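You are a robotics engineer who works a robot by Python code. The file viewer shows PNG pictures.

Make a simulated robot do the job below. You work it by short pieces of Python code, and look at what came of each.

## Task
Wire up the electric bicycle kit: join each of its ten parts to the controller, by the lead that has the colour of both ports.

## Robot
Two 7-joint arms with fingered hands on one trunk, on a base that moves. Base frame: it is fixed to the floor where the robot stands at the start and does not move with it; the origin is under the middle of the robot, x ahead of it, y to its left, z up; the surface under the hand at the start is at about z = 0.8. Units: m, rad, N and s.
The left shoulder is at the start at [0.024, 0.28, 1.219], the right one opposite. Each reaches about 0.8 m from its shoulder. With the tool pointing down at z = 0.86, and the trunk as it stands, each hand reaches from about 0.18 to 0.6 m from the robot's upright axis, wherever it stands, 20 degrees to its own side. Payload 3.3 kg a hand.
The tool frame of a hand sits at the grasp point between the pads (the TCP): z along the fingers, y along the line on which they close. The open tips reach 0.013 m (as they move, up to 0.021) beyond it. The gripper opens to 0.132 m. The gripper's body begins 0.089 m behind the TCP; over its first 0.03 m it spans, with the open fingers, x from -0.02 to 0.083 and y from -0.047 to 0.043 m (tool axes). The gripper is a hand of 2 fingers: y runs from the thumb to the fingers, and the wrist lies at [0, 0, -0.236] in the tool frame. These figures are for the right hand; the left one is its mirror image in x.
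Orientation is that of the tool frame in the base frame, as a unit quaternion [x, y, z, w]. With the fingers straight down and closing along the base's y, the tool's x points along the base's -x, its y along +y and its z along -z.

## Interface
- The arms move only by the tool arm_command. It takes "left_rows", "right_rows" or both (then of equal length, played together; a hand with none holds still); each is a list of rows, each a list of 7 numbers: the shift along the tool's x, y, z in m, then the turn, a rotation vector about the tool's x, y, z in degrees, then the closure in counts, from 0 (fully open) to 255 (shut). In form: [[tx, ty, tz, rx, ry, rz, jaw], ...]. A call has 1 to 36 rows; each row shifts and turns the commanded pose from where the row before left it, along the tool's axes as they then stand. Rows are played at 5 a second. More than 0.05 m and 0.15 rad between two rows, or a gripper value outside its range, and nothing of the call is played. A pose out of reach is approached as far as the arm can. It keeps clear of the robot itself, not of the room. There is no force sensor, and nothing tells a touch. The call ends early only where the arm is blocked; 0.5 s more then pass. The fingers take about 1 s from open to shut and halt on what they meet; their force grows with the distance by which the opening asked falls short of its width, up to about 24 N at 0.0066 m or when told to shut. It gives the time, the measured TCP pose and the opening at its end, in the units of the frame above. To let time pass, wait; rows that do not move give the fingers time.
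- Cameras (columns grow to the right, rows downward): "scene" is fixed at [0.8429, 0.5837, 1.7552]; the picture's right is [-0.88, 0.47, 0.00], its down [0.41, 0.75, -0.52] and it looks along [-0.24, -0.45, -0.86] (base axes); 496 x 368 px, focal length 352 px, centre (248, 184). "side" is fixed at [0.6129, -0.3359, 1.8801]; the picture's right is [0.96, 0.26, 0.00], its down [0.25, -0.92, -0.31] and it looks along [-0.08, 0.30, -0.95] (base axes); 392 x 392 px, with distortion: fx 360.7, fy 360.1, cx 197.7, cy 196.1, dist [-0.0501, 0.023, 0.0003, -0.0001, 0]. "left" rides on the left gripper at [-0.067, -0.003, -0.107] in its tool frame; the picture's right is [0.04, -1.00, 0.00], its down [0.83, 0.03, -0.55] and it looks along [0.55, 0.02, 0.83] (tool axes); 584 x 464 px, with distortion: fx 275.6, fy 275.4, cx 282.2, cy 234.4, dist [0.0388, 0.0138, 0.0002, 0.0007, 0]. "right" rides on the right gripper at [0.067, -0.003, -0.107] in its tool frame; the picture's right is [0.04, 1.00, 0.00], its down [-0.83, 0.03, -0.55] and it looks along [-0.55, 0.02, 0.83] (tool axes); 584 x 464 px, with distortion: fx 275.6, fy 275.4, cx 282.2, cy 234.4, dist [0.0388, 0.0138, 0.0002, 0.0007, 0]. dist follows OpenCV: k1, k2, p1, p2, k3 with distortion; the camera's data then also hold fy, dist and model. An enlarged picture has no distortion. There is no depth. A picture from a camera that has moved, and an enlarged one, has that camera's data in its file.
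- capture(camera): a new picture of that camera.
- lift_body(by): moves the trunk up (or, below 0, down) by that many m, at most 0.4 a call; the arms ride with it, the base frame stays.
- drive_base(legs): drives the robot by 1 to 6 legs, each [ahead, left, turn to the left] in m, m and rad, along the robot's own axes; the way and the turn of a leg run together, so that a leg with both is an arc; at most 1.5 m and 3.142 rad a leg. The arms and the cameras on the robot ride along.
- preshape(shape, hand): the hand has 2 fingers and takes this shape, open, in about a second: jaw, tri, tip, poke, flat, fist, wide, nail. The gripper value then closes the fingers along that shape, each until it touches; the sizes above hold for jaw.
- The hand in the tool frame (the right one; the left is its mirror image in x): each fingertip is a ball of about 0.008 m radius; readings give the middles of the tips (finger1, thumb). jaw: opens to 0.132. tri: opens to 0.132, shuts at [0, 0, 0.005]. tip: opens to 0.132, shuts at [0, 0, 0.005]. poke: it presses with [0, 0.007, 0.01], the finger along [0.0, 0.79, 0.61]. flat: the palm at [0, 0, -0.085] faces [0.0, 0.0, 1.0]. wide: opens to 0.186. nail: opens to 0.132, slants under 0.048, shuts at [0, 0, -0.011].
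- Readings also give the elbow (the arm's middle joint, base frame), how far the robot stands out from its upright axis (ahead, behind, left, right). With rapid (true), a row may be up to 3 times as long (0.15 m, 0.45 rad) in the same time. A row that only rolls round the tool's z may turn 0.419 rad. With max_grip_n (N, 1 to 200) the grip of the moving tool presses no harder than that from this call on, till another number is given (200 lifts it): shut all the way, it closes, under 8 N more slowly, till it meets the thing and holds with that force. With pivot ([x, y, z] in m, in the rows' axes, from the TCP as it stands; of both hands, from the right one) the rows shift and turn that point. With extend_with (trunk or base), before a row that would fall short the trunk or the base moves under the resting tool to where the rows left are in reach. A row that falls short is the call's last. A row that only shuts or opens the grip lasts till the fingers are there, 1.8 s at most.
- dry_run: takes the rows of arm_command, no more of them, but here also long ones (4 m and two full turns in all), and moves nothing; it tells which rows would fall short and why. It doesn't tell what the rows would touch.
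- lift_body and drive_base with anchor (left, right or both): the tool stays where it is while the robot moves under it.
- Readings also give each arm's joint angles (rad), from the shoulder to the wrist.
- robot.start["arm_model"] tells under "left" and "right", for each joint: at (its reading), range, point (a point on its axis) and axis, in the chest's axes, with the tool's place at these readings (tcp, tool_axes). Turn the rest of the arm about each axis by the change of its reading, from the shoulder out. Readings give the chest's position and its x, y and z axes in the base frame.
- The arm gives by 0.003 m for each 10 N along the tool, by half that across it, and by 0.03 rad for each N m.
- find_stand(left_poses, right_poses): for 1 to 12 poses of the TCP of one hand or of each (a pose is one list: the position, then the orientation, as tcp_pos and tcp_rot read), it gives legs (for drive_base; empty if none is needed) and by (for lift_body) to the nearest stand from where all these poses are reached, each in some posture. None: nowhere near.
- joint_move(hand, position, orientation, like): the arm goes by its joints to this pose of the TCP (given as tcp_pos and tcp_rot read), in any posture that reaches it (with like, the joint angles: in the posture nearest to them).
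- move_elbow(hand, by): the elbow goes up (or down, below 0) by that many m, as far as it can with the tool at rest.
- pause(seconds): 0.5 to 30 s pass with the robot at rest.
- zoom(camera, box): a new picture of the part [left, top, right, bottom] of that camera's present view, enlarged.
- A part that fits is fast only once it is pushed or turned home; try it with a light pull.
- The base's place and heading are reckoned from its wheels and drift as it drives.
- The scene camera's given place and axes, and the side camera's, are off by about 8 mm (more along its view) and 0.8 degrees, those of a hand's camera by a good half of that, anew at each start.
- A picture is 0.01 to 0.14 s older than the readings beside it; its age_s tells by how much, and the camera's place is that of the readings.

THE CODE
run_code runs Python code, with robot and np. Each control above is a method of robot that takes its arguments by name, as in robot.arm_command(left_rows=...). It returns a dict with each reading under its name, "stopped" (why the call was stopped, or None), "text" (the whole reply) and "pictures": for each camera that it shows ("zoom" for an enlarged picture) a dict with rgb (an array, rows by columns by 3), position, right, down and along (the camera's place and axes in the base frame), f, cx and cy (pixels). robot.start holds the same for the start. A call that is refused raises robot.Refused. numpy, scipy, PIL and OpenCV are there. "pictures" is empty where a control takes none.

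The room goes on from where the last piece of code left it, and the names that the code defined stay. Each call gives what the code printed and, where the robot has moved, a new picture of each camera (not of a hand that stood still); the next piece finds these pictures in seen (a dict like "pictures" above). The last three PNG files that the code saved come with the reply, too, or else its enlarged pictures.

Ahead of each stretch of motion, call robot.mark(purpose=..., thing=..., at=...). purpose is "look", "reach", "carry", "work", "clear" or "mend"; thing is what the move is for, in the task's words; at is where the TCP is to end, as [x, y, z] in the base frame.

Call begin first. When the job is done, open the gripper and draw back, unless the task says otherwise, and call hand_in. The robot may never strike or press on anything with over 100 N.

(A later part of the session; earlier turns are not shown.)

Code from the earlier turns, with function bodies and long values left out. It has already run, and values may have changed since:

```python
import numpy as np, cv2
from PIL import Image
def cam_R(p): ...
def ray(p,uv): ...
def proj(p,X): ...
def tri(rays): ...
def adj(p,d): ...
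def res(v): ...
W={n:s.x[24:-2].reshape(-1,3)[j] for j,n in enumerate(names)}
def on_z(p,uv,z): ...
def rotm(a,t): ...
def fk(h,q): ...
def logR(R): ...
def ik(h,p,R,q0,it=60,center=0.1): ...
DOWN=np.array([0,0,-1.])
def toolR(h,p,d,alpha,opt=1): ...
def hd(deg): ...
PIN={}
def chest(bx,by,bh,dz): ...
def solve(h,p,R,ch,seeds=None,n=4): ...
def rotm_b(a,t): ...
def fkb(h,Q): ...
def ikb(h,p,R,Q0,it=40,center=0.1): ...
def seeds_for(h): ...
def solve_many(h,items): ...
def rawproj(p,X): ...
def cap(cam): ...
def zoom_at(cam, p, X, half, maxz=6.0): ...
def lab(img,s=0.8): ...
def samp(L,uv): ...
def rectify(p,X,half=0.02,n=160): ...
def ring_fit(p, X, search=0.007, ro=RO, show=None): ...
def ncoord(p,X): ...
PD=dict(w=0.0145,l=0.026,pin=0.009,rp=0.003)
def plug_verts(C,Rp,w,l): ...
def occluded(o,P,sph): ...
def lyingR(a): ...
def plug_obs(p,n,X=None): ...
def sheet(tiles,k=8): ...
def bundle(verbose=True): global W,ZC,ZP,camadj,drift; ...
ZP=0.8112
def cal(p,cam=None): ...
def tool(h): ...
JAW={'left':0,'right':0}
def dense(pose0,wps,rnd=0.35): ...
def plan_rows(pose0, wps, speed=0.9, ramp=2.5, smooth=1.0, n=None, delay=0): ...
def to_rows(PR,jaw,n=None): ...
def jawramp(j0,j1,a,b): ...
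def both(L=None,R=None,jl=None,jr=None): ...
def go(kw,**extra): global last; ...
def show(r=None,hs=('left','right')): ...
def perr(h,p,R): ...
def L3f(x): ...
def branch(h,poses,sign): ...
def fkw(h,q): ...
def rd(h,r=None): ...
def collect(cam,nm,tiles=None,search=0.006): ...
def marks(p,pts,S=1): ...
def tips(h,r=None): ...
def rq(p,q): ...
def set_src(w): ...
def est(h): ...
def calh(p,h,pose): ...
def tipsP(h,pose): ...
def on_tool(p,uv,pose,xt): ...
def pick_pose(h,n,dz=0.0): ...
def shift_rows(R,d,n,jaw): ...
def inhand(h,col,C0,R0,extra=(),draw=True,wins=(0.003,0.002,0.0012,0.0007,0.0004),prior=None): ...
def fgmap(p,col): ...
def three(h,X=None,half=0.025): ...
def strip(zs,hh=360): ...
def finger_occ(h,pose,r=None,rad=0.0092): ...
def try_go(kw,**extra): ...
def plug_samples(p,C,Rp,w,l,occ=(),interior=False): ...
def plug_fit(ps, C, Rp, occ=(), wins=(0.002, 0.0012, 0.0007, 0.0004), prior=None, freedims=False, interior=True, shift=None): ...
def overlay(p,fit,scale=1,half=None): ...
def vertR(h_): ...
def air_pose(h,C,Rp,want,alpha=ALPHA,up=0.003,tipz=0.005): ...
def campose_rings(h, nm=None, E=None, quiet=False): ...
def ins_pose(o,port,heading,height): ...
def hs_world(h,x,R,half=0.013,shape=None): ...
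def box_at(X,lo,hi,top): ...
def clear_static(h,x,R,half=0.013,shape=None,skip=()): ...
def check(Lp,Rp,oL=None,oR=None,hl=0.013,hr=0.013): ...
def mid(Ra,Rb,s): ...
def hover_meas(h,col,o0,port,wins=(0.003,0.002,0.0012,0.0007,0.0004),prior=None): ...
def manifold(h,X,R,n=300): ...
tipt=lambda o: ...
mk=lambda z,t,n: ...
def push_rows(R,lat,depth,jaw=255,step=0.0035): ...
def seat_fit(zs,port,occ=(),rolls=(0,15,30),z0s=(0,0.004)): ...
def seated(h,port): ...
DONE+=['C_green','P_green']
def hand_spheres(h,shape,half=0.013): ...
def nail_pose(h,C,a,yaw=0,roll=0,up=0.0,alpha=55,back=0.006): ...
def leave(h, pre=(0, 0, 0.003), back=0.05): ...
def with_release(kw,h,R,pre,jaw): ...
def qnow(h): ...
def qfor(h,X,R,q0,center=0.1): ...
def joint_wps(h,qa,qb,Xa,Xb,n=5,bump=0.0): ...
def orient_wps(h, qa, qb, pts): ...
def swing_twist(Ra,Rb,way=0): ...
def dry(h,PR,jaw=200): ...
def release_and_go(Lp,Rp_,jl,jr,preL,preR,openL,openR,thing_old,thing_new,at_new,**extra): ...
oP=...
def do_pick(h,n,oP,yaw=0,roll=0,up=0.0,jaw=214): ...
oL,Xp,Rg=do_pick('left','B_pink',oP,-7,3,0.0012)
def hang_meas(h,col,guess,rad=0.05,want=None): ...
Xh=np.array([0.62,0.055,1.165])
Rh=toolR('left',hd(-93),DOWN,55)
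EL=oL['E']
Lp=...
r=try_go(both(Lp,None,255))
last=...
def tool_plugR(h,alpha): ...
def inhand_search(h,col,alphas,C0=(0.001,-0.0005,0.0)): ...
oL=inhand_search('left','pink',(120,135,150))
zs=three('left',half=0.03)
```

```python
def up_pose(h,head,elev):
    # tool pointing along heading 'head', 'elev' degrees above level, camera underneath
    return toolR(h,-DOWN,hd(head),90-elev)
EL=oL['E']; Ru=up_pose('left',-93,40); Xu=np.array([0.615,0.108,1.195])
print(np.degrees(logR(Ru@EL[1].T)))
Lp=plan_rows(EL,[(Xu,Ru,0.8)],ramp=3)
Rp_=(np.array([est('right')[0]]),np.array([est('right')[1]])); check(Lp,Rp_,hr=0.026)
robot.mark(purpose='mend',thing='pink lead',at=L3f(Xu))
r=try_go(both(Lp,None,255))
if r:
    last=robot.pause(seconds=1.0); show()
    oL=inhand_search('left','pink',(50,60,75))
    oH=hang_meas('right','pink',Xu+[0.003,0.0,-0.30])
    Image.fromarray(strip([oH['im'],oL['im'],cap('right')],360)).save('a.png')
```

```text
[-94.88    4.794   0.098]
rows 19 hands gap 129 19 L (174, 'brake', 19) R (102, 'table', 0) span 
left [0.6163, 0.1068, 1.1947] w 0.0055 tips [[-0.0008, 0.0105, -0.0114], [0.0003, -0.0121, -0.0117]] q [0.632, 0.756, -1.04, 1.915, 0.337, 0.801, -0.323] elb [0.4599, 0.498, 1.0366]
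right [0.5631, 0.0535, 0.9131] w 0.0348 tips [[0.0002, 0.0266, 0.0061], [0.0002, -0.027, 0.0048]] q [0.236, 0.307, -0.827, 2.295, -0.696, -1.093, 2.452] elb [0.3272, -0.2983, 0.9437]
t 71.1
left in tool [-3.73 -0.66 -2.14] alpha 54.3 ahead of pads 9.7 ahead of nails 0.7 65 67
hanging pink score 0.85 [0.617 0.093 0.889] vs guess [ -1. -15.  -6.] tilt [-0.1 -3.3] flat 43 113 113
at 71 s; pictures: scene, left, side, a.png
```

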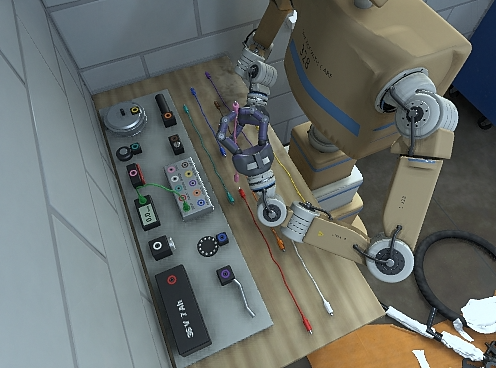

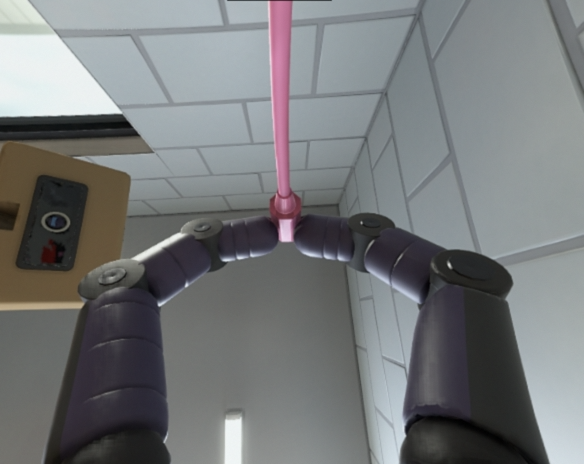

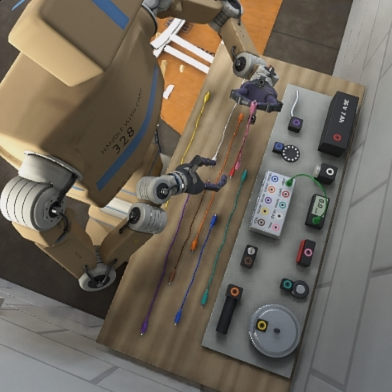

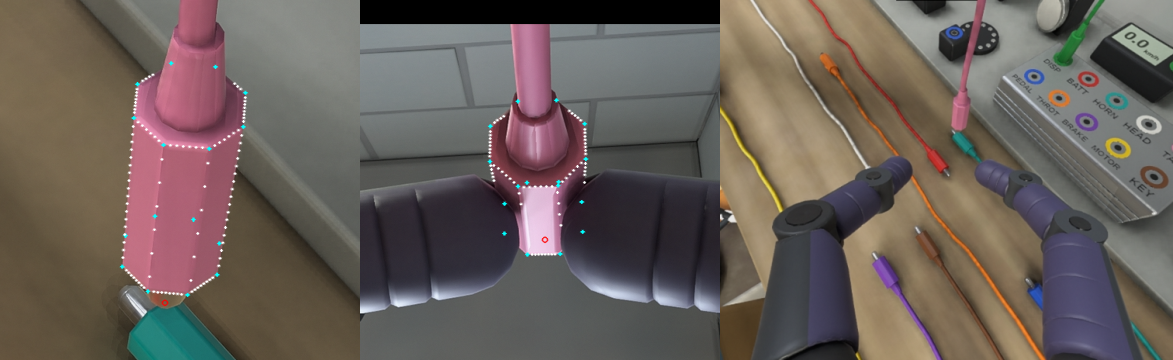

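```python
def air_grasp(h,col,oH,want,alpha=55,jaw0=None,jaw=205,up=0.003):
    tipz=0.005 if last[h+'_shape']=='jaw' else -0.0115
    Xa,Ra,da=air_pose(h,oH['C'],oH['R'],want,alpha,up,tipz); Ct=Ra.T@(oH['C']-Xa)
    P=plan_rows(oH['E'],[(Xa-0.028*da+[0,0,0.006],Ra,0.7),(Xa,Ra,0.35)],ramp=2)
    robot.mark(purpose='reach',thing=col+' lead',at=L3f(Xa))
    r=try_go({h+'_rows':to_rows(P,jawramp(JAW[h],jaw,0,3))})
    if not r: return None
    o=inhand(h,col,Ct,Ra.T@oH['R'],wins=(0.005,0.003,0.002,0.0012,0.0007,0.0004)); im0=overlay(o['z'],o,1.2)
    d=o['Ct']-Ct; print('heading',round(np.degrees(np.arctan2(da[1],da[0]))),'nudge',np.round(d*1000,1))
    if o['inl']<0.8*o['n'] or o['n']<60 or np.abs(d).max()>0.008: o['im']=im0; o['closed']=False; o['aim']=Ct; return o
    rows=([[float(x) for x in d]+[0,0,0,float(jaw)],[0]*6+[float(jaw)]] if np.linalg.norm(d)>0.0008 else [])+[[0]*6+[255.0]]*2
    r=go({h+'_rows':rows},max_grip_n=200); print('width',r[h+'_width'],r[h+'_fingertips'])
    o=inhand(h,col,Ct-[0,0,0.001],o['Rt']); o['im']=np.hstack([im0,overlay(o['z'],o,1.2)]); o['closed']=True
    return o
go(dict(left_rows=[[0]*6+[255.0]]*2),max_grip_n=20); print(last['left_width'],last['left_fingertips'])
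oH=hang_meas('right','pink',oH['C'],0.02)
oR=air_grasp('right','pink',oH,45)
oL=inhand_search('left','pink',(50,60))
Image.fromarray(np.hstack([oR['im'],oL['im']])).save('a.png')
```

```text
0.0043 [[0.0005, 0.0099, -0.0108], [0.0003, -0.0121, -0.0117]]
hanging pink score 0.84 [0.616 0.096 0.889] vs guess [-0.  3.  0.] tilt [ 0.4 -2.6] flat 0 125 125
right plug in tool mm [-2.68 -0.36  6.78] alpha 54.9 out -0.7 roll -44.6 125 126 sd [0.1  0.08 0.29 2.13 2.7  8.38]
heading 45 nudge [-0.2 -0.4  0.1]
width 0.0088 [[0.0008, 0.0109, 0.0048], [0.0004, -0.0108, 0.0043]]
right plug in tool mm [-2.34 -0.2   5.47] alpha 54.9 out -2.0 roll -47.3 82 87 sd [ 0.12  0.09  0.35  2.59  3.2  12.46]
left in tool [-3.86 -0.47 -1.79] alpha 54.3 ahead of pads 9.7 ahead of nails 0.8 72 75
at 75 s; pictures: scene, right, side, a.png
```

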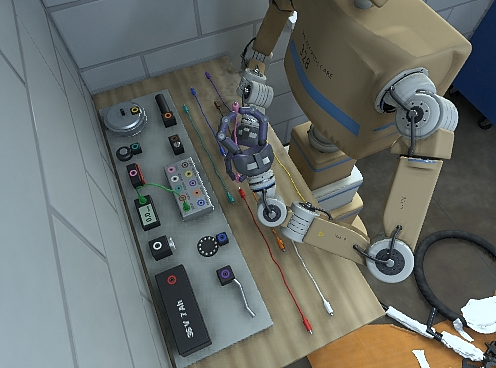

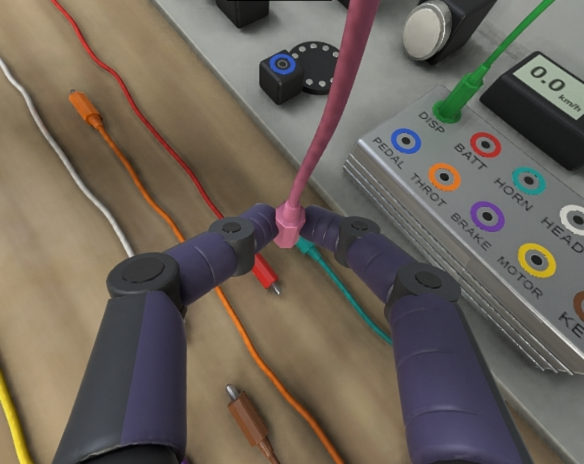

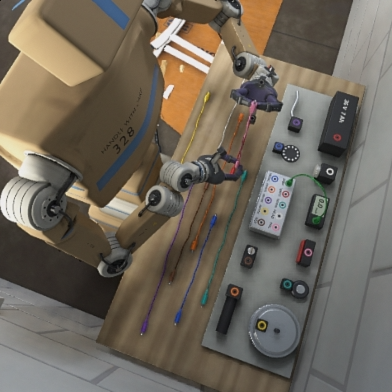

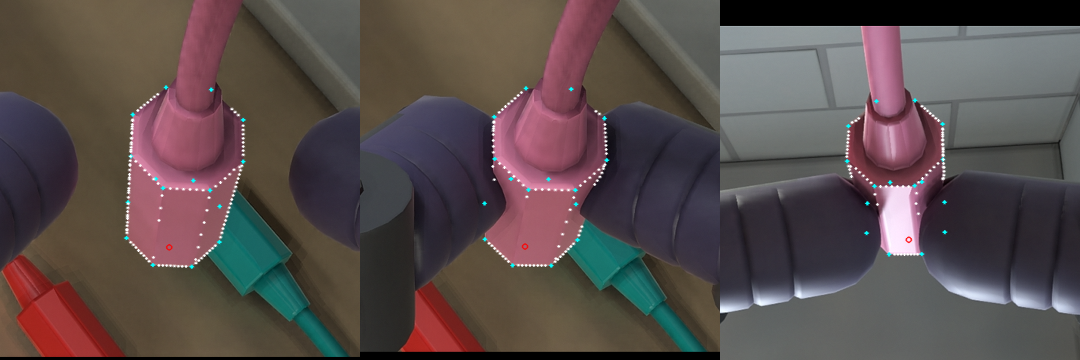

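```python
EL=oL['E']; ER=oR['E']
XL,RL=ins_pose(oL,W['C_pink'],-20,0.02); XR,RR=ins_pose(oR,W['P_pink'],25,0.02)
f,an,tw=swing_twist(EL[1],RL,-1); f2,an2,tw2=swing_twist(EL[1],RL,1); print(np.degrees([an,tw,tw2]),f(0.5,0.5)[:,0],f2(0.5,0.5)[:,0])
for s in([(0.33,0.33),(0.7,0.7)],[(0.25,0.4),(0.6,0.8)],[(0.45,0.3),(0.8,0.65)]):
    Lp=plan_rows(EL,[(np.array([0.655,0.06,1.11]),f2(*s[0])),(np.array([0.72,-0.005,1.01]),f2(*s[1])),(XL+[0,0,0.025],RL),(XL,RL,0.4)],ramp=2.5)
    Rp_=plan_rows(ER,[(np.array([0.665,0.0,0.925]),mid(ER[1],RR,0.3)),(XR+[-0.05,-0.02,0.03],RR),(XR,RR,0.5)],ramp=3,n=len(Lp[0])-3)
    check(Lp,Rp_,oL,oR); print(dry('left',Lp),dry('right',Rp_))
Image.fromarray(np.zeros((8,8,3),np.uint8)).save('a.png')
```

```text
[ 101.154 -173.384  186.616] [ 0.811  0.55  -0.198] [-0.811 -0.55   0.198]
rows 31 hands gap 31 28 L (37, 'ctrl', 31) R (36, 'tail', 29) span [0.25 0.24 0.22 0.2  0.18 0.17 0.17 0.17 0.18 0.18 0.18 0.17 0.16 0.14 0.12 0.12]
left hand would fall short: row 24, 25, 26, 27, 28, 29, 30, 31 (row 24: the arm would meet the other arm ok
rows 32 hands gap 32 29 L (37, 'ctrl', 32) R (36, 'tail', 30) span [0.25 0.25 0.23 0.21 0.19 0.18 0.18 0.18 0.19 0.2  0.2  0.19 0.18 0.16 0.13 0.12 0.12]
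left hand would fall short: row 26, 27, 28, 29, 30, 31, 32 (row 26: the arm would meet the other arm ok
rows 32 hands gap 30 28 L (37, 'ctrl', 32) R (36, 'tail', 30) span [0.25 0.24 0.22 0.2  0.19 0.18 0.17 0.17 0.18 0.18 0.18 0.17 0.16 0.15 0.13 0.12 0.12]
left hand would fall short: row 24, 25, 26, 27, 28, 29, 30, 31, 32 (row 24: the arm would meet the other arm ok
at 75 s; pictures: scene, side, a.png
```

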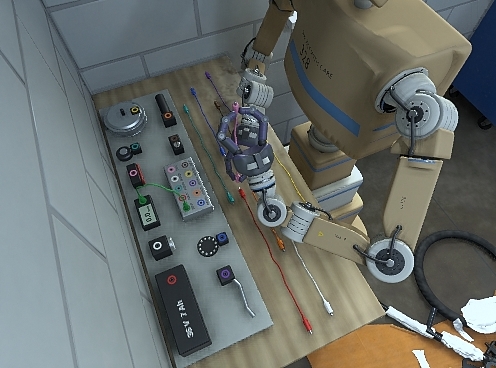

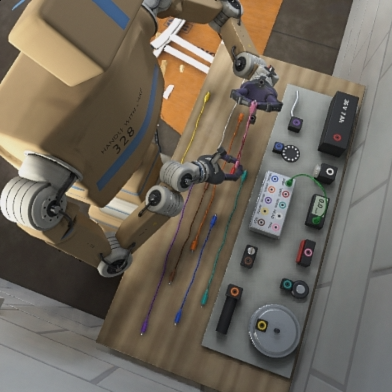

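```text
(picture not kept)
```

```python
s=[(0.3,0.35),(0.68,0.74)]
Lp=plan_rows(EL,[(np.array([0.655,0.06,1.11]),f2(*s[0])),(np.array([0.72,-0.005,1.01]),f2(*s[1])),(XL+[0,0,0.025],RL),(XL,RL,0.4)],ramp=2.5)
Rp_=plan_rows(ER,[(np.array([0.665,0.0,0.925]),mid(ER[1],RR,0.3)),(XR+[-0.05,-0.025,0.03],RR),(XR,RR,0.5)],ramp=3,n=len(Lp[0])-4)
check(Lp,Rp_,oL,oR)
robot.mark(purpose='carry',thing='pink lead',at=L3f(XL))
r=try_go(both(Lp,Rp_,255,255))
if r:
    show()
    oL=inhand_search('left','pink',(50,60,72,85))
    oL=hover_meas('left','pink',oL,'C_pink',wins=(0.001,0.0007,0.0004)); oR=hover_meas('right','pink',oR,'P_pink')
    Image.fromarray(np.hstack([oL['im'],oR['im']])).save('a.png')
```

```text
rows 32 hands gap 32 29 L (37, 'ctrl', 32) R (36, 'tail', 29) span [0.25 0.25 0.22 0.2  0.19 0.18 0.18 0.18 0.19 0.2  0.2  0.19 0.18 0.16 0.13 0.12 0.12]
left [0.7652, -0.0474, 0.8921] w 0.0002 tips [[-0.0005, 0.0043, -0.0117], [-0.0003, -0.0066, -0.0128]] q [1.23, -0.047, -1.669, 1.388, -0.606, -1.117, -2.634] elb [0.565, 0.2662, 1.1118]
right [0.8686, -0.1012, 0.8942] w 0.0088 tips [[0.0008, 0.0109, 0.0048], [0.0004, -0.0108, 0.0043]] q [0.688, 0.162, -0.454, 1.274, -0.559, -0.714, 2.122] elb [0.4466, -0.2779, 1.0105]
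t 82.7
left in tool [ 6.13 -1.49  1.01] alpha 91.8 ahead of pads 13.5 ahead of nails 2.5 28 31
left in tool [10.06 -1.35  6.05] alpha 95.4 out -1.1 fit 29 33 sd [ 0.15  2.42  1.72 41.46 11.68 47.61] tilt [-34.8  14.7] tip-port None
P_pink ring n 123 rms 0.027 s 1.0073 vs map [0.32 0.11 1.15]
right in tool [-2.24 -0.2   5.46] alpha 54.4 out -1.8 fit 86 90 sd [ 0.13  0.07  0.34  2.5   3.11 10.04] tilt [ 0.5 -0. ] tip-port [-1.48 -3.35 18.04]
at 83 s; pictures: scene, right, left, side, a.png
```

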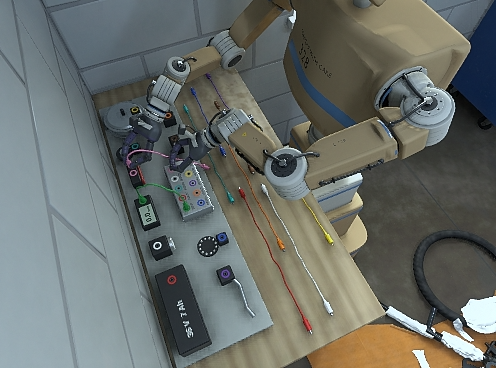

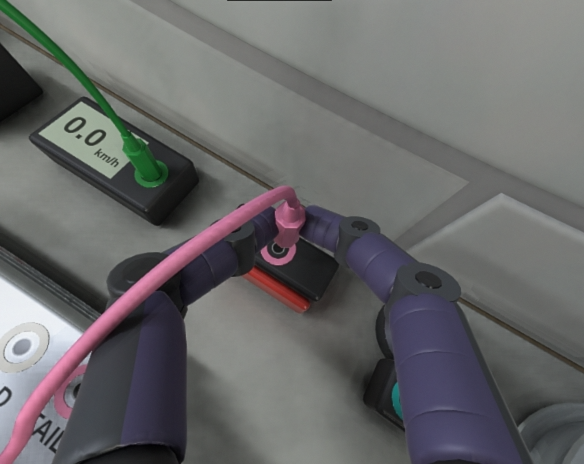

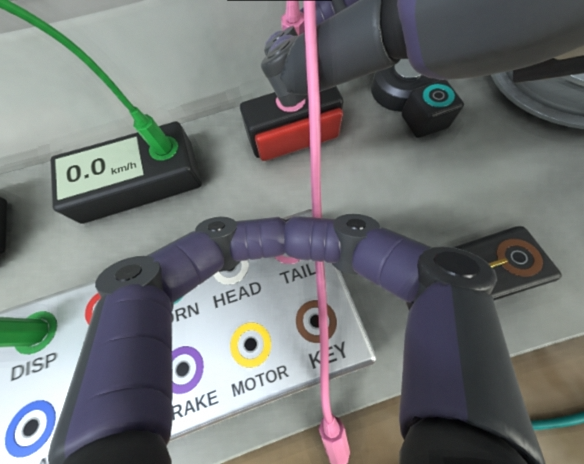

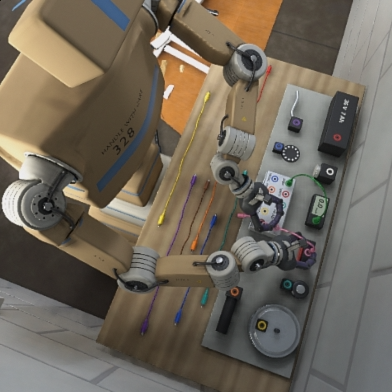

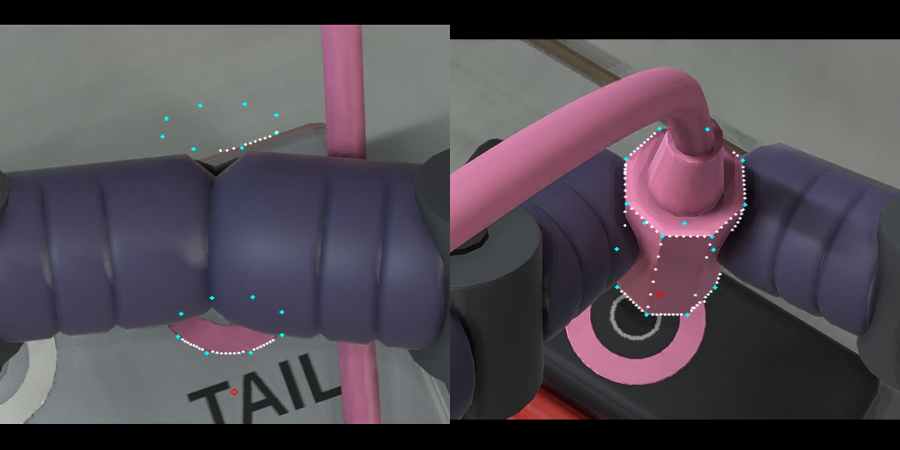

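```python
Xg=np.array([0.69,-0.04,0.85])
zs=three('left',X=Xg,half=0.07)
Image.fromarray(strip([zs[0]]+zs[-2:],460)).save('a.png')
print([z['cam'] for z in zs])
```

```text
['left', 'side', 'scene']
at 83 s; pictures: a.png
```

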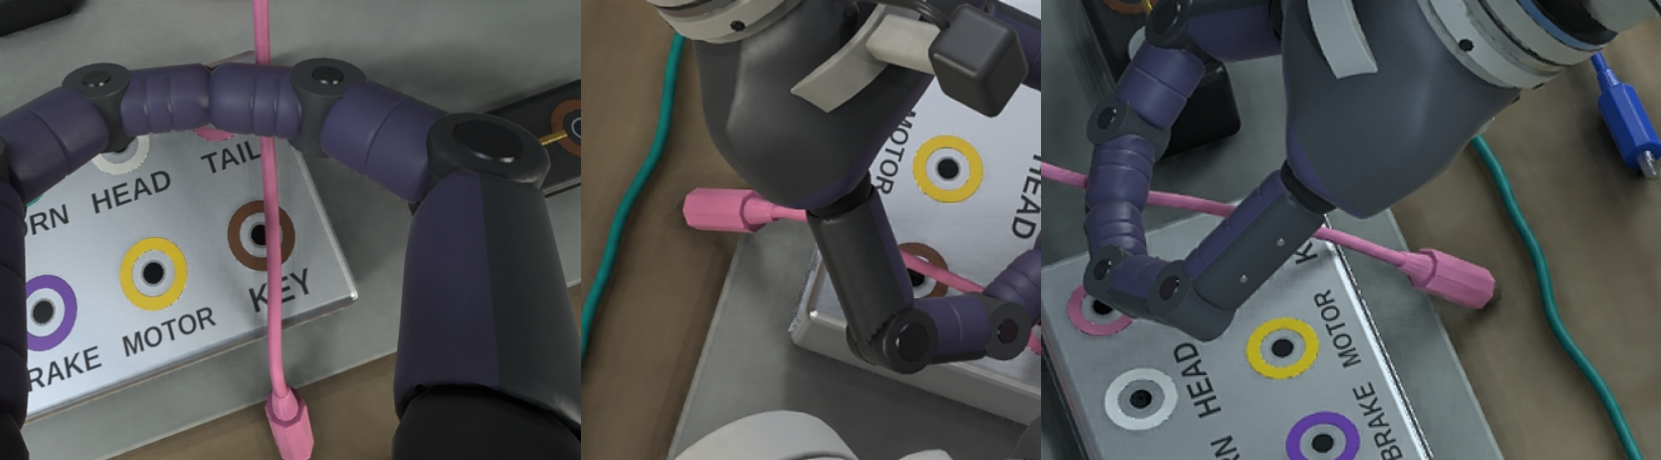

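```python
ks=zs[1]['rgb'].shape[0]/460; kc=zs[2]['rgb'].shape[0]/460
Xa_=tri([ray(zs[1],((718-581)*ks,208*ks)),ray(zs[2],((1462-1041)*kc,280*kc))]); Xb_=tri([ray(zs[1],((775-581)*ks,212*ks)),ray(zs[2],((1405-1041)*kc,261*kc))])
a=(Xa_-Xb_)/np.linalg.norm(Xa_-Xb_); print(Xa_,a)
def frameR(a,roll=0):
    u=np.cross([0,0,1.],a); u/=np.linalg.norm(u); return np.array([u,np.cross(a,u),a]).T@rotm([0,0,1],np.radians(roll))
zz=[fgmap(cal(zoom_at(c,cal(cap(c),c),Xa_,0.02)),'pink') for c in('scene','side')]; best=None
for rl in(0,15,30):
    o=plug_fit(zz,Xa_,frameR(a,rl),wins=(0.003,0.002,0.0012,0.0007,0.0004),shift=0.0003)
    if best is None or o['inl']>best['inl']: best=o
oD=best; print(oD['C'],oD['R'],oD['inl'],oD['n'],'tip',oD['C']+0.023*oD['R'][:,2])
Image.fromarray(np.hstack([overlay(z,oD,1.3) for z in zz])).save('a.png')
```

```text
[ 0.662 -0.03   0.815] [-0.641  0.089 -0.762]
[ 0.665 -0.031  0.818] [[-0.046 -0.789 -0.613]
 [-0.996 -0.011  0.089]
 [-0.078  0.614 -0.785]] 162 170 tip [ 0.651 -0.029  0.8  ]
at 83 s; pictures: a.png
```

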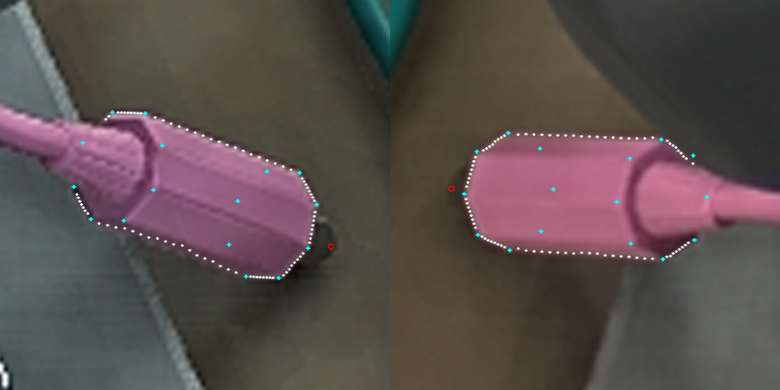

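```python
def port_target(o,port):
    q=o['ring']
    return o['port'] if (q and q['n']>100 and q['rms']<0.06) else W[port]
Xa,Ra,da=air_pose('left',oD['C'],oD['R'],0,55,0.0045,-0.0115); print(Xa,Ra[:,2],da)
EL=est('left')
Lp=plan_rows(EL,[(np.array([0.70,-0.036,0.90]),mid(EL[1],Ra,0.6),0.8),(Xa-0.028*Ra[:,2],Ra,0.5)],ramp=2.5)
Pt=(port_target(oR,'P_pink')*0.6+0.4*(W['P_pink']+0)); print((oR['port']-W['P_pink'])*1000)
XR,RR=ins_pose(oR,Pt,25,0.005); XR2,_=ins_pose(oR,Pt,25,-0.004)
Rp_=plan_rows(oR['E'],[(XR,RR,0.12),(XR2,RR,0.06)],ramp=1.0)
check(Lp,Rp_,oL,oR,hl=0.02)
robot.mark(purpose='mend',thing='pink lead',at=L3f(Xa))
r=try_go(both(Lp,Rp_,jawramp(255,208,1,4),255))
if r:
    show(); print((est('right')[0]-XR2)*1000)
    oR2=hover_meas('right','pink',oR,'P_pink'); im=seated('right','P_pink')
    E=est('left'); oD2=inhand('left','pink',E[1].T@(oD['C']-E[0]),E[1].T@oD['R'],wins=(0.005,0.003,0.002,0.0012,0.0007,0.0004)); print(oD2['C'],oD2['R'][:,2])
    Image.fromarray(strip([oR2['im'],im,overlay(oD2['z'],oD2,1.2)],400)).save('a.png')
```

```text
[ 0.671 -0.031  0.81 ] [ 0.295  0.061 -0.954] [ 0.789  0.011 -0.614]
[0.318 0.115 1.146]
rows 12 hands gap 43 2 L (20, 'ctrl', 9) R (13, 'tail', 7) span [0.1  0.11 0.14 0.17 0.19 0.21 0.21]
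NOT RUN left hand would fall short: row 5, 6, 7, 8, 9, 10, 11 (row 5: the arm would meet the robot's body; short by 0.009 m and 0.07 rad; no clear posture reaches the last pose from here; it does with the base 0.0 m ahead and -0.1 to the left; it does with the tool turned by [-0.244, 0.017, -0.07] rad about the base axes; with extend_with the robot looks for a place from which the rows are in reach)
left
at 83 s; pictures: scene, side
```

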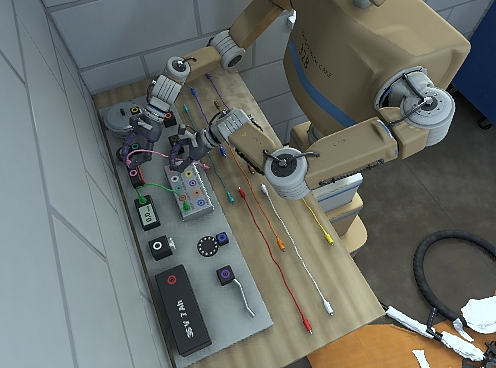

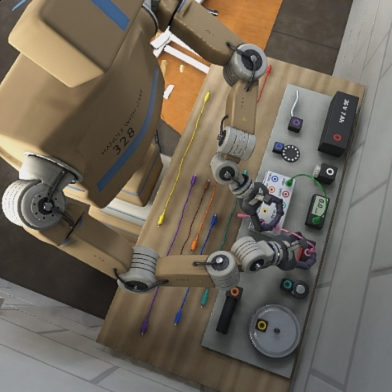

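```python
a=oD['R'][:,2]
for al in(55,45,65):
  for rot in(10,16,22):
    d=rotm(a,np.radians(rot))@da
    if d[1]>da[1]: d=rotm(a,-np.radians(rot))@da
    R_=toolR('left',a,d,al); X_=oD['C']-0.0045*a+0.0115*R_[:,2]
    Lp=plan_rows(EL,[(np.array([0.70,-0.03,0.895]),mid(EL[1],R_,0.6),0.8),(X_-0.028*R_[:,2],R_,0.5),(X_,R_,0.5)],ramp=2.5)
    print(al,rot,np.round(R_[:,2],2),clear_static('left',X_,R_,0.019),dry('left',Lp)[:110])
Image.fromarray(np.zeros((8,8,3),np.uint8)).save('a.png')
```

```text
55 10 [ 0.28 -0.08 -0.96] (np.float64(0.004555330867272989), 'panel') left hand would fall short: row 9, 10, 11, 12 (row 9: the arm would meet the robot's body
55 16 [ 0.26 -0.16 -0.95] (np.float64(0.003018450244046133), 'panel') ok
55 22 [ 0.23 -0.25 -0.94] (np.float64(0.0016606460286444375), 'panel') ok
45 10 [ 0.11 -0.05 -0.99] (np.float64(0.004561829683179631), 'panel') left hand would fall short: row 9, 10, 11, 12, 13, 14 (row 9: the arm would meet the robot's body
45 16 [ 0.09 -0.12 -0.99] (np.float64(0.003015504085239937), 'panel') left hand would fall short: row 11, 12, 13, 14 (row 11: the arm would meet the robot's body
45 22 [ 0.07 -0.19 -0.98] (np.float64(0.0016457306558535917), 'panel') ok
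65 10 [ 0.44 -0.11 -0.89] (np.float64(0.004564593717775647), 'panel') ok
65 16 [ 0.42 -0.2  -0.89] (np.float64(0.003037011108931136), 'panel') ok
65 22 [ 0.39 -0.29 -0.87] (np.float64(0.0016907028755742803), 'panel') ok
at 83 s; pictures: scene, side, a.png
```

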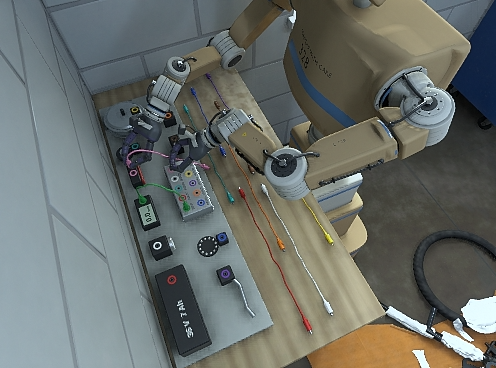

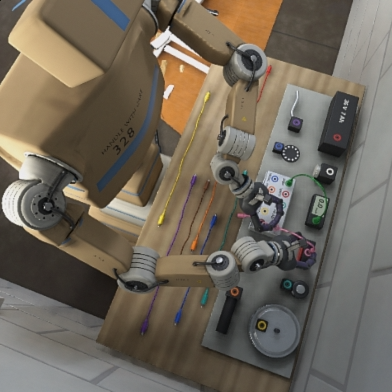

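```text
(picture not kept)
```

```python
def lean_pose(o,rot,al,up):
    a=o['R'][:,2]; d0=np.cross(a,np.cross(hd(-8),a)); d0=da-(da@a)*a; d0/=np.linalg.norm(d0)
    d=rotm(a,np.radians(rot))@d0
    if d[1]>d0[1]: d=rotm(a,-np.radians(rot))@d0
    R_=toolR('left',a,d,al); return o['C']-up*a+0.0115*R_[:,2],R_
Xa,Ra=lean_pose(oD,12,63,0.0045)
Lp=plan_rows(EL,[(np.array([0.70,-0.033,0.895]),mid(EL[1],Ra,0.6),0.8),(Xa-0.028*Ra[:,2],Ra,0.5)],ramp=2.5)
check(Lp,Rp_,oL,oR,hl=0.02)
r=try_go(both(Lp,Rp_,jawramp(255,208,1,4),255))
if r:
    show(); print((est('right')[0]-XR2)*1000)
    oR2=hover_meas('right','pink',oR,'P_pink'); im=seated('right','P_pink')
    E=est('left'); oD2=inhand('left','pink',E[1].T@(oD['C']-E[0]),E[1].T@oD['R'],wins=(0.005,0.003,0.002,0.0012,0.0007,0.0004)); print(oD2['C'],oD2['R'][:,2])
    Image.fromarray(strip([oR2['im'],im,overlay(oD2['z'],oD2,1.2)],400)).save('a.png')
```

```text
rows 9 hands gap 44 0 L (20, 'ctrl', 7) R (13, 'tail', 7) span [0.1  0.12 0.16 0.19 0.21]
left [0.6595, -0.0308, 0.8353] w 0.0225 tips [[0.0, 0.0204, -0.0109], [0.0002, -0.0206, -0.0108]] q [1.403, -0.264, -1.785, 1.272, -1.23, -0.546, -1.756] elb [0.56, 0.2035, 1.1652]
right [0.8704, -0.0973, 0.873] w 0.0088 tips [[0.0008, 0.0109, 0.0048], [0.0004, -0.0108, 0.0043]] q [0.682, 0.145, -0.482, 1.185, -0.494, -0.644, 2.07] elb [0.4469, -0.2748, 1.0075]
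t 85.6
[0.343 0.571 1.165]
P_pink ring n 43 rms 0.035 s 1.0166 vs map [-0.72  0.41  2.26]
right in tool [-2.16 -0.19  5.24] alpha 56.5 out -2.0 fit 89 92 sd [0.12 0.07 0.33 2.46 3.15 9.67] tilt [-1.9 -0.6] tip-port [ 0.38 -0.04 -4.19]
P_pink gap mm 8.51 fit 88 94 rings 0 tilt [-1.6 -0.5]
left plug in tool mm [ 4.69  0.9  16.91] alpha 72.7 out 2.0 roll -5.7 114 121 sd [ 0.05  0.26  0.45  4.7   2.83 11.49]
[ 0.663 -0.032  0.817] [-0.724  0.157 -0.671]
at 86 s; pictures: scene, right, left, side, a.png
```

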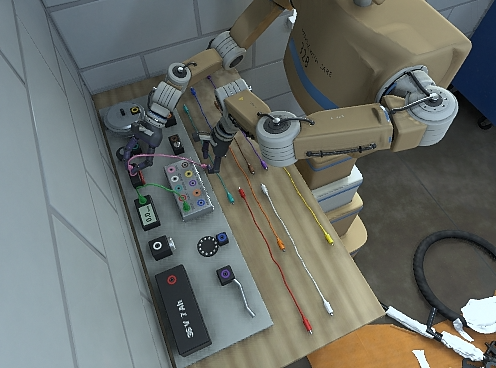

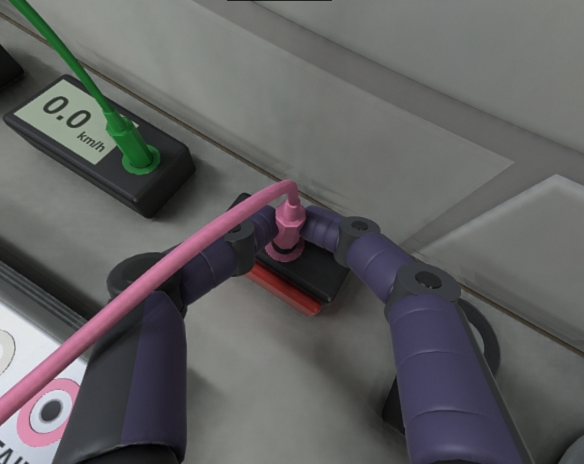

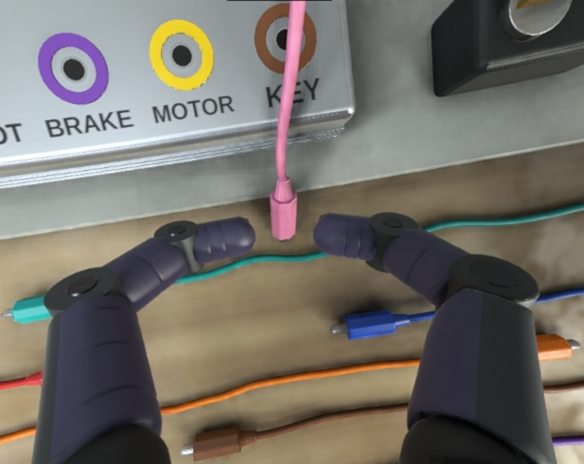

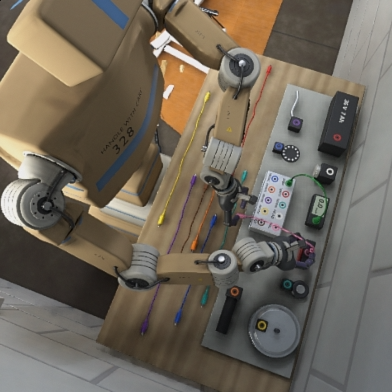

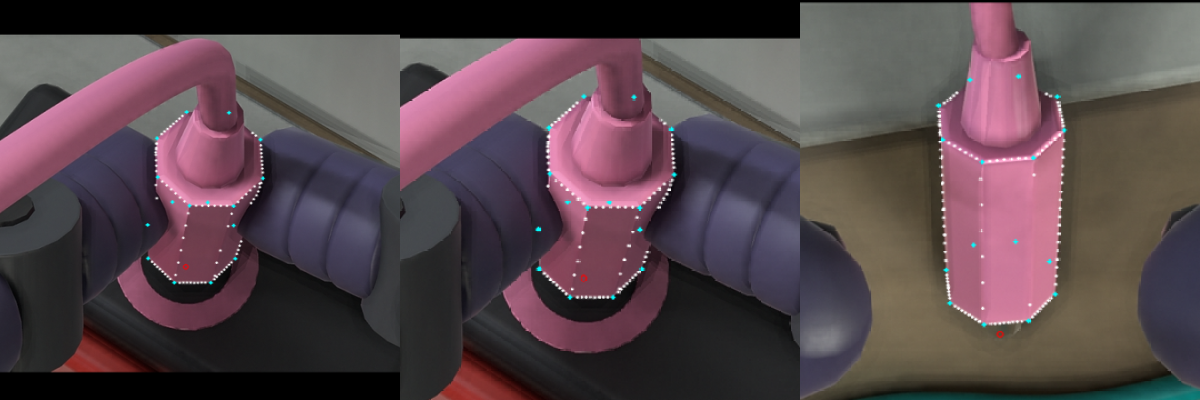

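```python
E=oD2['E']; a=oD2['R'][:,2]
for al in(66,69,72.7):
    dd=E[1][:,2]-(E[1][:,2]@a)*a; dd/=np.linalg.norm(dd); Ra=toolR('left',a,dd,al); Xa=oD2['C']-0.0045*a+0.0115*Ra[:,2]
    Lp=plan_rows(E,[(Xa-0.008*Ra[:,2],Ra,0.3),(Xa,Ra,0.15)],ramp=1.2); t=dry('left',Lp); print(al,t,clear_static('left',Xa,Ra,0.019))
    if t=='ok': break
Rr_=shift_rows(RR,-0.001*hd(25)+[0,0,-0.003],1,255)+shift_rows(RR,-0.002*hd(25)+[0,0,-0.0095],3,255)
Lr=to_rows(Lp,208); n=max(len(Lr),len(Rr_)); Rr_+=[[0]*6+[255.0]]*(n-len(Rr_)); Lr+=[[0]*6+[208.0]]*(n-len(Lr))
z0=np.array(last['right_tcp_pos'])
r=try_go(dict(left_rows=Lr,right_rows=Rr_))
if r:
    show(); print((last['right_tcp_pos']-z0)*1000)
    im=seated('right','P_pink'); Ct=Ra.T@(oD2['C']-Xa)
    oD3=inhand('left','pink',Ct,Ra.T@oD2['R'],wins=(0.003,0.002,0.0012,0.0007,0.0004)); print('aim',Ct*1000)
    Image.fromarray(strip([im,overlay(oD3['z'],oD3,1.2)],400)).save('a.png')
```

```text
66 ok (np.float64(0.003483113481531828), 'panel')
left [0.6702, -0.0333, 0.8131] w 0.0225 tips [[0.0, 0.0204, -0.0109], [0.0002, -0.0206, -0.0108]] q [1.333, -0.295, -1.71, 1.026, -1.208, -0.469, -2.021] elb [0.5525, 0.1961, 1.1465]
right [0.87, -0.098, 0.8646] w 0.0089 tips [[0.0008, 0.0109, 0.0048], [0.0002, -0.0105, 0.0031]] q [0.67, 0.147, -0.487, 1.18, -0.475, -0.623, 2.054] elb [0.4448, -0.2743, 1.0029]
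t 87.3
[-0.4 -0.7 -8.4]
P_pink gap mm -0.12 fit 83 86 rings 1 tilt [1.2 0.5]
left plug in tool mm [ 4.32  0.82 -4.56] alpha 69.3 out -0.5 roll -5.7 114 114 sd [0.02 0.13 0.22 3.35 1.83 9.71]
aim [ 4.111 -0.    -9.67 ]
at 87 s; pictures: scene, right, left, side, a.png
```

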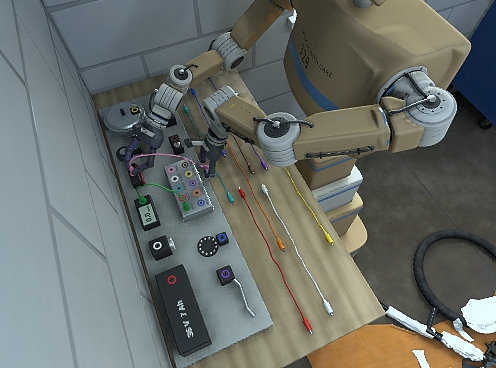

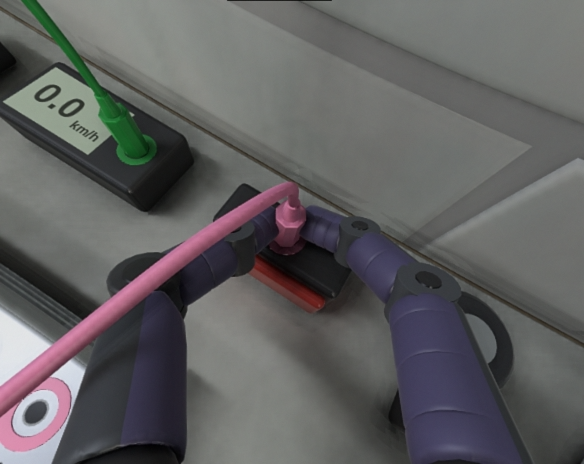

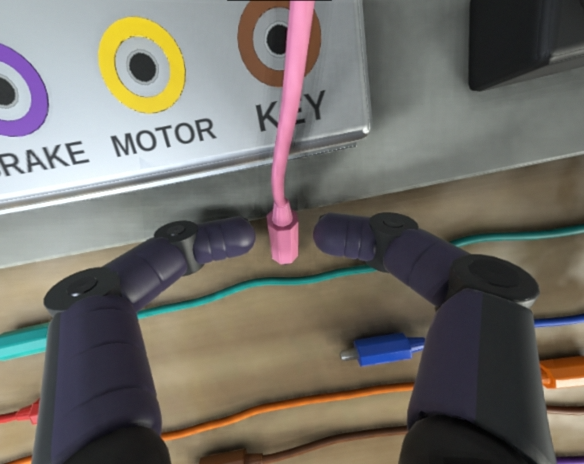

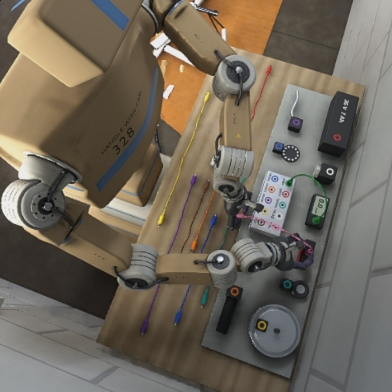

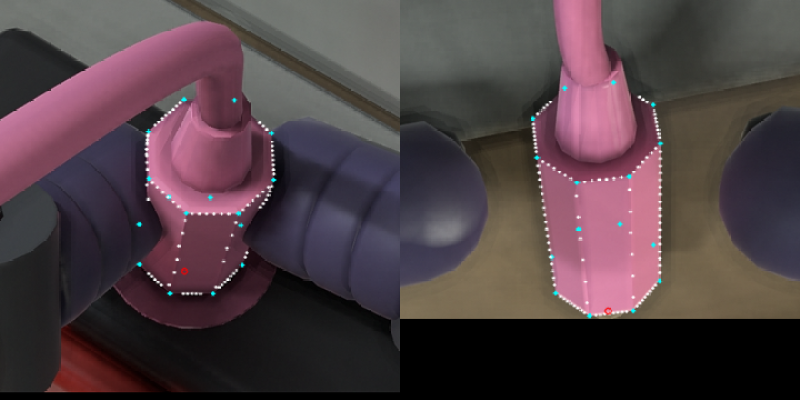

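```python
DONE.append('P_pink')
print((oD3['E'][0]-Xa)*1000,oD3['C'],oD3['R'][:,2])
r=go(dict(left_rows=[[0.0,0.0008,0.0042,0,0,0,208.0],[0]*6+[208.0]])); 
o=inhand('left','pink',oD3['Ct']-[0,0.0008,0.0042],oD3['Rt'],wins=(0.003,0.002,0.0012,0.0007,0.0004))
def ahead(h,o):
    a=o['Rt'][:,2]; d=np.array([0,0,1.])-a[2]*a; d/=np.linalg.norm(d); v=o['Ct']-np.mean(last[h+'_fingertips'],0); return v@d,v@a
ah=ahead('left',o); print('ahead, below',np.array(ah)*1000)
if abs(ah[0])<0.0018:
    r=go(dict(left_rows=[[0]*6+[255.0]]*2),max_grip_n=200); show(hs=['left'])
    oL=inhand('left','pink',o['Ct'],o['Rt']); print(np.array(ahead('left',oL))*1000); o=oL
Image.fromarray(overlay(o['z'],o,1.3)).save('a.png')
```

```text
[0.398 0.247 3.253] [ 0.665 -0.031  0.815] [-0.755  0.152 -0.638]
left plug in tool mm [ 3.98 -1.   -8.89] alpha 69.3 out -0.4 roll -5.6 91 92 sd [ 0.04  0.15  0.21  5.32  2.43 12.77]
ahead, below [0.649 4.119]
left [0.6701, -0.0331, 0.8078] w 0.0082 tips [[-0.0006, 0.0107, -0.012], [-0.0002, -0.0118, -0.0126]] q [1.309, -0.288, -1.681, 1.014, -1.211, -0.503, -2.054] elb [0.5496, 0.1976, 1.1428]
t 89.7
left plug in tool mm [  3.75  -0.19 -10.69] alpha 67.8 out -1.6 roll 0.0 62 65 sd [ 0.04  0.2   0.26  7.21  2.5  15.32]
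[-0.069  4.443]
at 90 s; pictures: scene, left, side, a.png
```

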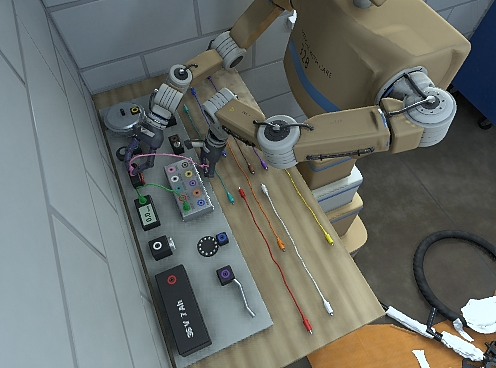

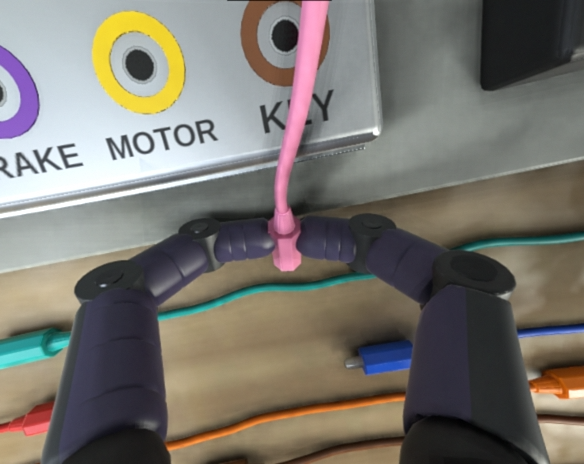

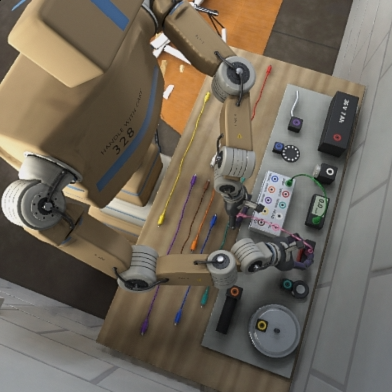

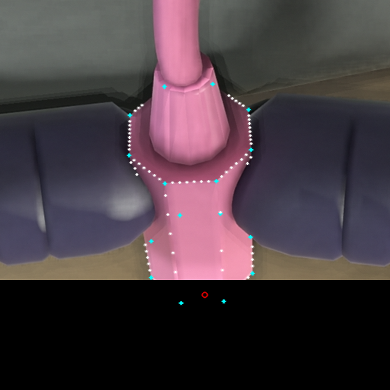

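```python
def inhand(h,col,C0,R0,extra=(),wins=(0.003,0.002,0.0012,0.0007,0.0004),prior=None):
    E=est(h); p=calh(cap(h),h,E); z=calh(zoom_at(h,p,E[0]+E[1]@C0,0.022),h,E); fgmap(z,col)
    o=plug_fit([z]+list(extra),E[0]+E[1]@C0,E[1]@R0,occ=finger_occ(h,E),wins=wins,prior=prior)
    o['Ct']=E[1].T@(o['C']-E[0]); o['Rt']=E[1].T@o['R']; o['E']=E; o['z']=z
    a=o['Rt'][:,2]; sg=1 if h=='right' else -1; o['alpha']=np.degrees(np.arctan2(-sg*a[0],a[2]))
    print(h,'in tool',np.round(o['Ct']*1000,1),'alpha',round(o['alpha'],1),'out',round(np.degrees(a[1]),1),'ahead/below',np.round(np.array(ahead(h,o))*1000,1),'fit',o['inl'],o['n'])
    return o
oL=inhand('left','pink',oL['Ct'],oL['Rt']); EL=oL['E']; ER=est('right'); Rstay=(np.array([ER[0]]),np.array([ER[1]]))
for hh in(-20,-15,-10,-5):
    XL,RL=ins_pose(oL,W['C_pink'],hh,0.02); X2,_=ins_pose(oL,W['C_pink'],hh,-0.016)
    wps=[(EL[0]+[0.0,0.002,0.03],EL[1],0.5),(np.array([0.70,-0.03,0.895]),mid(EL[1],RL,0.55),0.8),(XL+[-0.01,0,0.01],RL,0.8),(XL,RL,0.4)]
    t=dry('left',plan_rows(EL,wps+[(X2,RL,0.4)])); print(hh,t)
    if t=='ok': break
Lp=plan_rows(EL,wps); check(Lp,Rstay,oL,oR)
robot.mark(purpose='carry',thing='pink lead',at=L3f(XL))
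r=try_go(both(Lp,None,255))
if r:
    show(); oL=hover_meas('left','pink',oL,'C_pink'); Image.fromarray(oL['im']).save('a.png')
```

```text
left in tool [  3.7  -0.2 -10.7] alpha 67.8 out -1.5 ahead/below [-0.1  4.4] fit 85 88
-20 ok
rows 13 hands gap 19 13 L (2, 'panel', 0) R (-2, 'P_pink', 0) span [0.21 0.2  0.2  0.19 0.18 0.15 0.12]
left [0.7788, -0.0532, 0.8955] w 0.0076 tips [[-0.0001, 0.01, -0.0113], [-0.0002, -0.0118, -0.0126]] q [1.463, -0.234, -2.215, 1.339, -0.476, -1.124, -2.107] elb [0.5683, 0.2186, 1.1703]
right [0.8701, -0.098, 0.8645] w 0.0089 tips [[0.0008, 0.0109, 0.0048], [0.0002, -0.0105, 0.0031]] q [0.681, 0.161, -0.515, 1.18, -0.473, -0.614, 2.084] elb [0.4453, -0.2805, 1.0077]
t 92.8
C_pink ring n 225 rms 0.025 s 1.0029 vs map [0.97 0.76 0.41]
left in tool [  3.86  -0.16 -10.18] alpha 68.4 out -1.3 fit 81 86 sd [ 0.03  0.17  0.27  4.24  1.97 10.15] tilt [-0.7  0.3] tip-port [ 0.69  0.34 20.16]
at 93 s; pictures: scene, left, side, a.png
```

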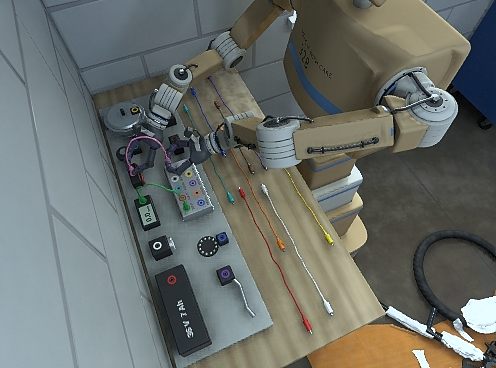

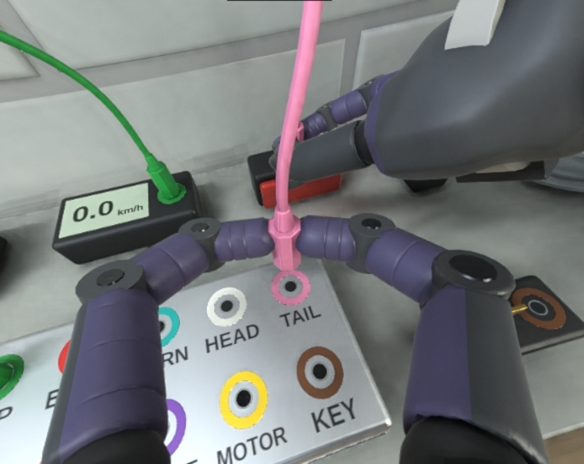

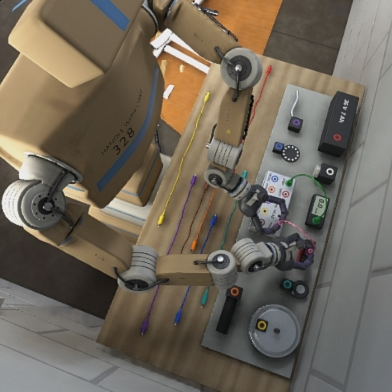

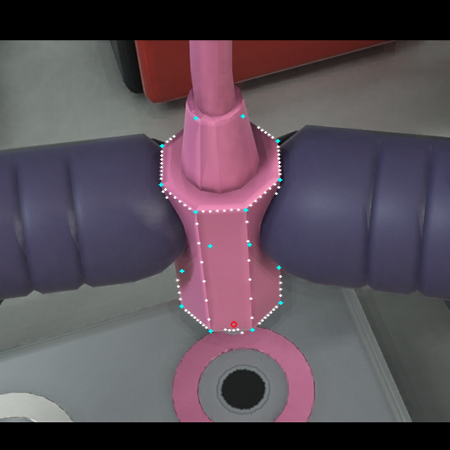

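```python
def pad_rows(kw):
    n=max(len(v) for v in kw.values())
    return {k:v+[[0]*6+[v[-1][6]]]*(n-len(v)) for k,v in kw.items()}
def plug_in(jobs,col,pre=0.0055):
    # jobs: hand -> (hover measurement, port, heading)
    kw={};T={}
    for h,(o,port,hh) in jobs.items():
        q=o['ring']
        if not(q and q['n']>90 and q['rms']<0.06 and o['inl']>0.8*o['n'] and np.linalg.norm(o['port']-W[port])<0.004): print('poor measurement',h); return None
        Pt=o['port']; X1,R=ins_pose(o,Pt,hh,0.005); X2,_=ins_pose(o,Pt,hh,-0.0035); T[h]=(X2,R)
        kw[h+'_rows']=to_rows(plan_rows(o['E'],[(X1,R,0.16),(X2,R,0.07)],ramp=1.0),255)
    h0=list(jobs)[0]; robot.mark(purpose='work',thing=col+' lead',at=L3f(T[h0][0]-[0,0,0.0065]))
    if not try_go(pad_rows(kw)): return None
    kw={}; ims=[]; good=True
    for h,(o,port,hh) in jobs.items():
        o2=inhand(h,col,o['Ct'],o['Rt'],wins=(0.001,0.0007,0.0004)); off=o2['E'][0]-T[h][0]; slip=-(o2['Ct']-o['Ct'])@o['Rt'][:,2]
        tilt=np.degrees(o2['R'][:2,2]); print('  entered?',port,'off',np.round(off*1000,1),'slip',round(slip*1000,1),'tilt',np.round(tilt,1)); ims.append(overlay(o2['z'],o2,1.0))
        if off[2]+slip>0.0028 or np.abs(tilt).max()>5: good=False
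        fix=np.r_[o2['R'][:2,2]*0.02,0]
        d=fix-0.002*hd(hh)+[0,0,-(0.0065+max(0,off[2]+slip)+pre)]
        kw[h+'_rows']=shift_rows(T[h][1],d,4,255)+[[0]*6+[255.0]]
    if not good: Image.fromarray(np.hstack(ims)).save('a.png'); print('NOT PUSHED'); return None
    z0={h:np.array(last[h+'_tcp_pos']) for h in jobs}; go(kw); ims=[]
    for h,(o,port,hh) in jobs.items():
        print('  moved',h,np.round((last[h+'_tcp_pos']-z0[h])*1000,1)); ims.append(seated(h,port))
    Image.fromarray(np.hstack(ims)).save('a.png'); return True
ok=plug_in({'left':(oL,'C_pink',-20)},'pink'); show()
```

```text
left in tool [  3.5  -0.2 -10.1] alpha 65.6 out -1.7 ahead/below [0.2 4. ] fit 87 90
  entered? C_pink off [-1.3  0.2  0.8] slip 0.3 tilt [ 2.5 -1.3]
  moved left [ 0.8  0.5 -8.9]
C_pink gap mm 0.17 fit 75 85 rings 4 tilt [ 0.5 -0.4]
left [0.7776, -0.0524, 0.8647] w 0.0084 tips [[-0.0006, 0.0105, -0.013], [-0.0002, -0.0118, -0.0126]] q [1.347, -0.234, -2.292, 1.236, -0.213, -1.127, -2.309] elb [0.5568, 0.2218, 1.1331]
right [0.8699, -0.098, 0.8644] w 0.0088 tips [[0.0008, 0.0109, 0.0048], [0.0002, -0.0105, 0.0031]] q [0.682, 0.159, -0.517, 1.168, -0.469, -0.607, 2.079] elb [0.4465, -0.2769, 1.0079]
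t 95.4
at 95 s; pictures: scene, left, side, a.png
```

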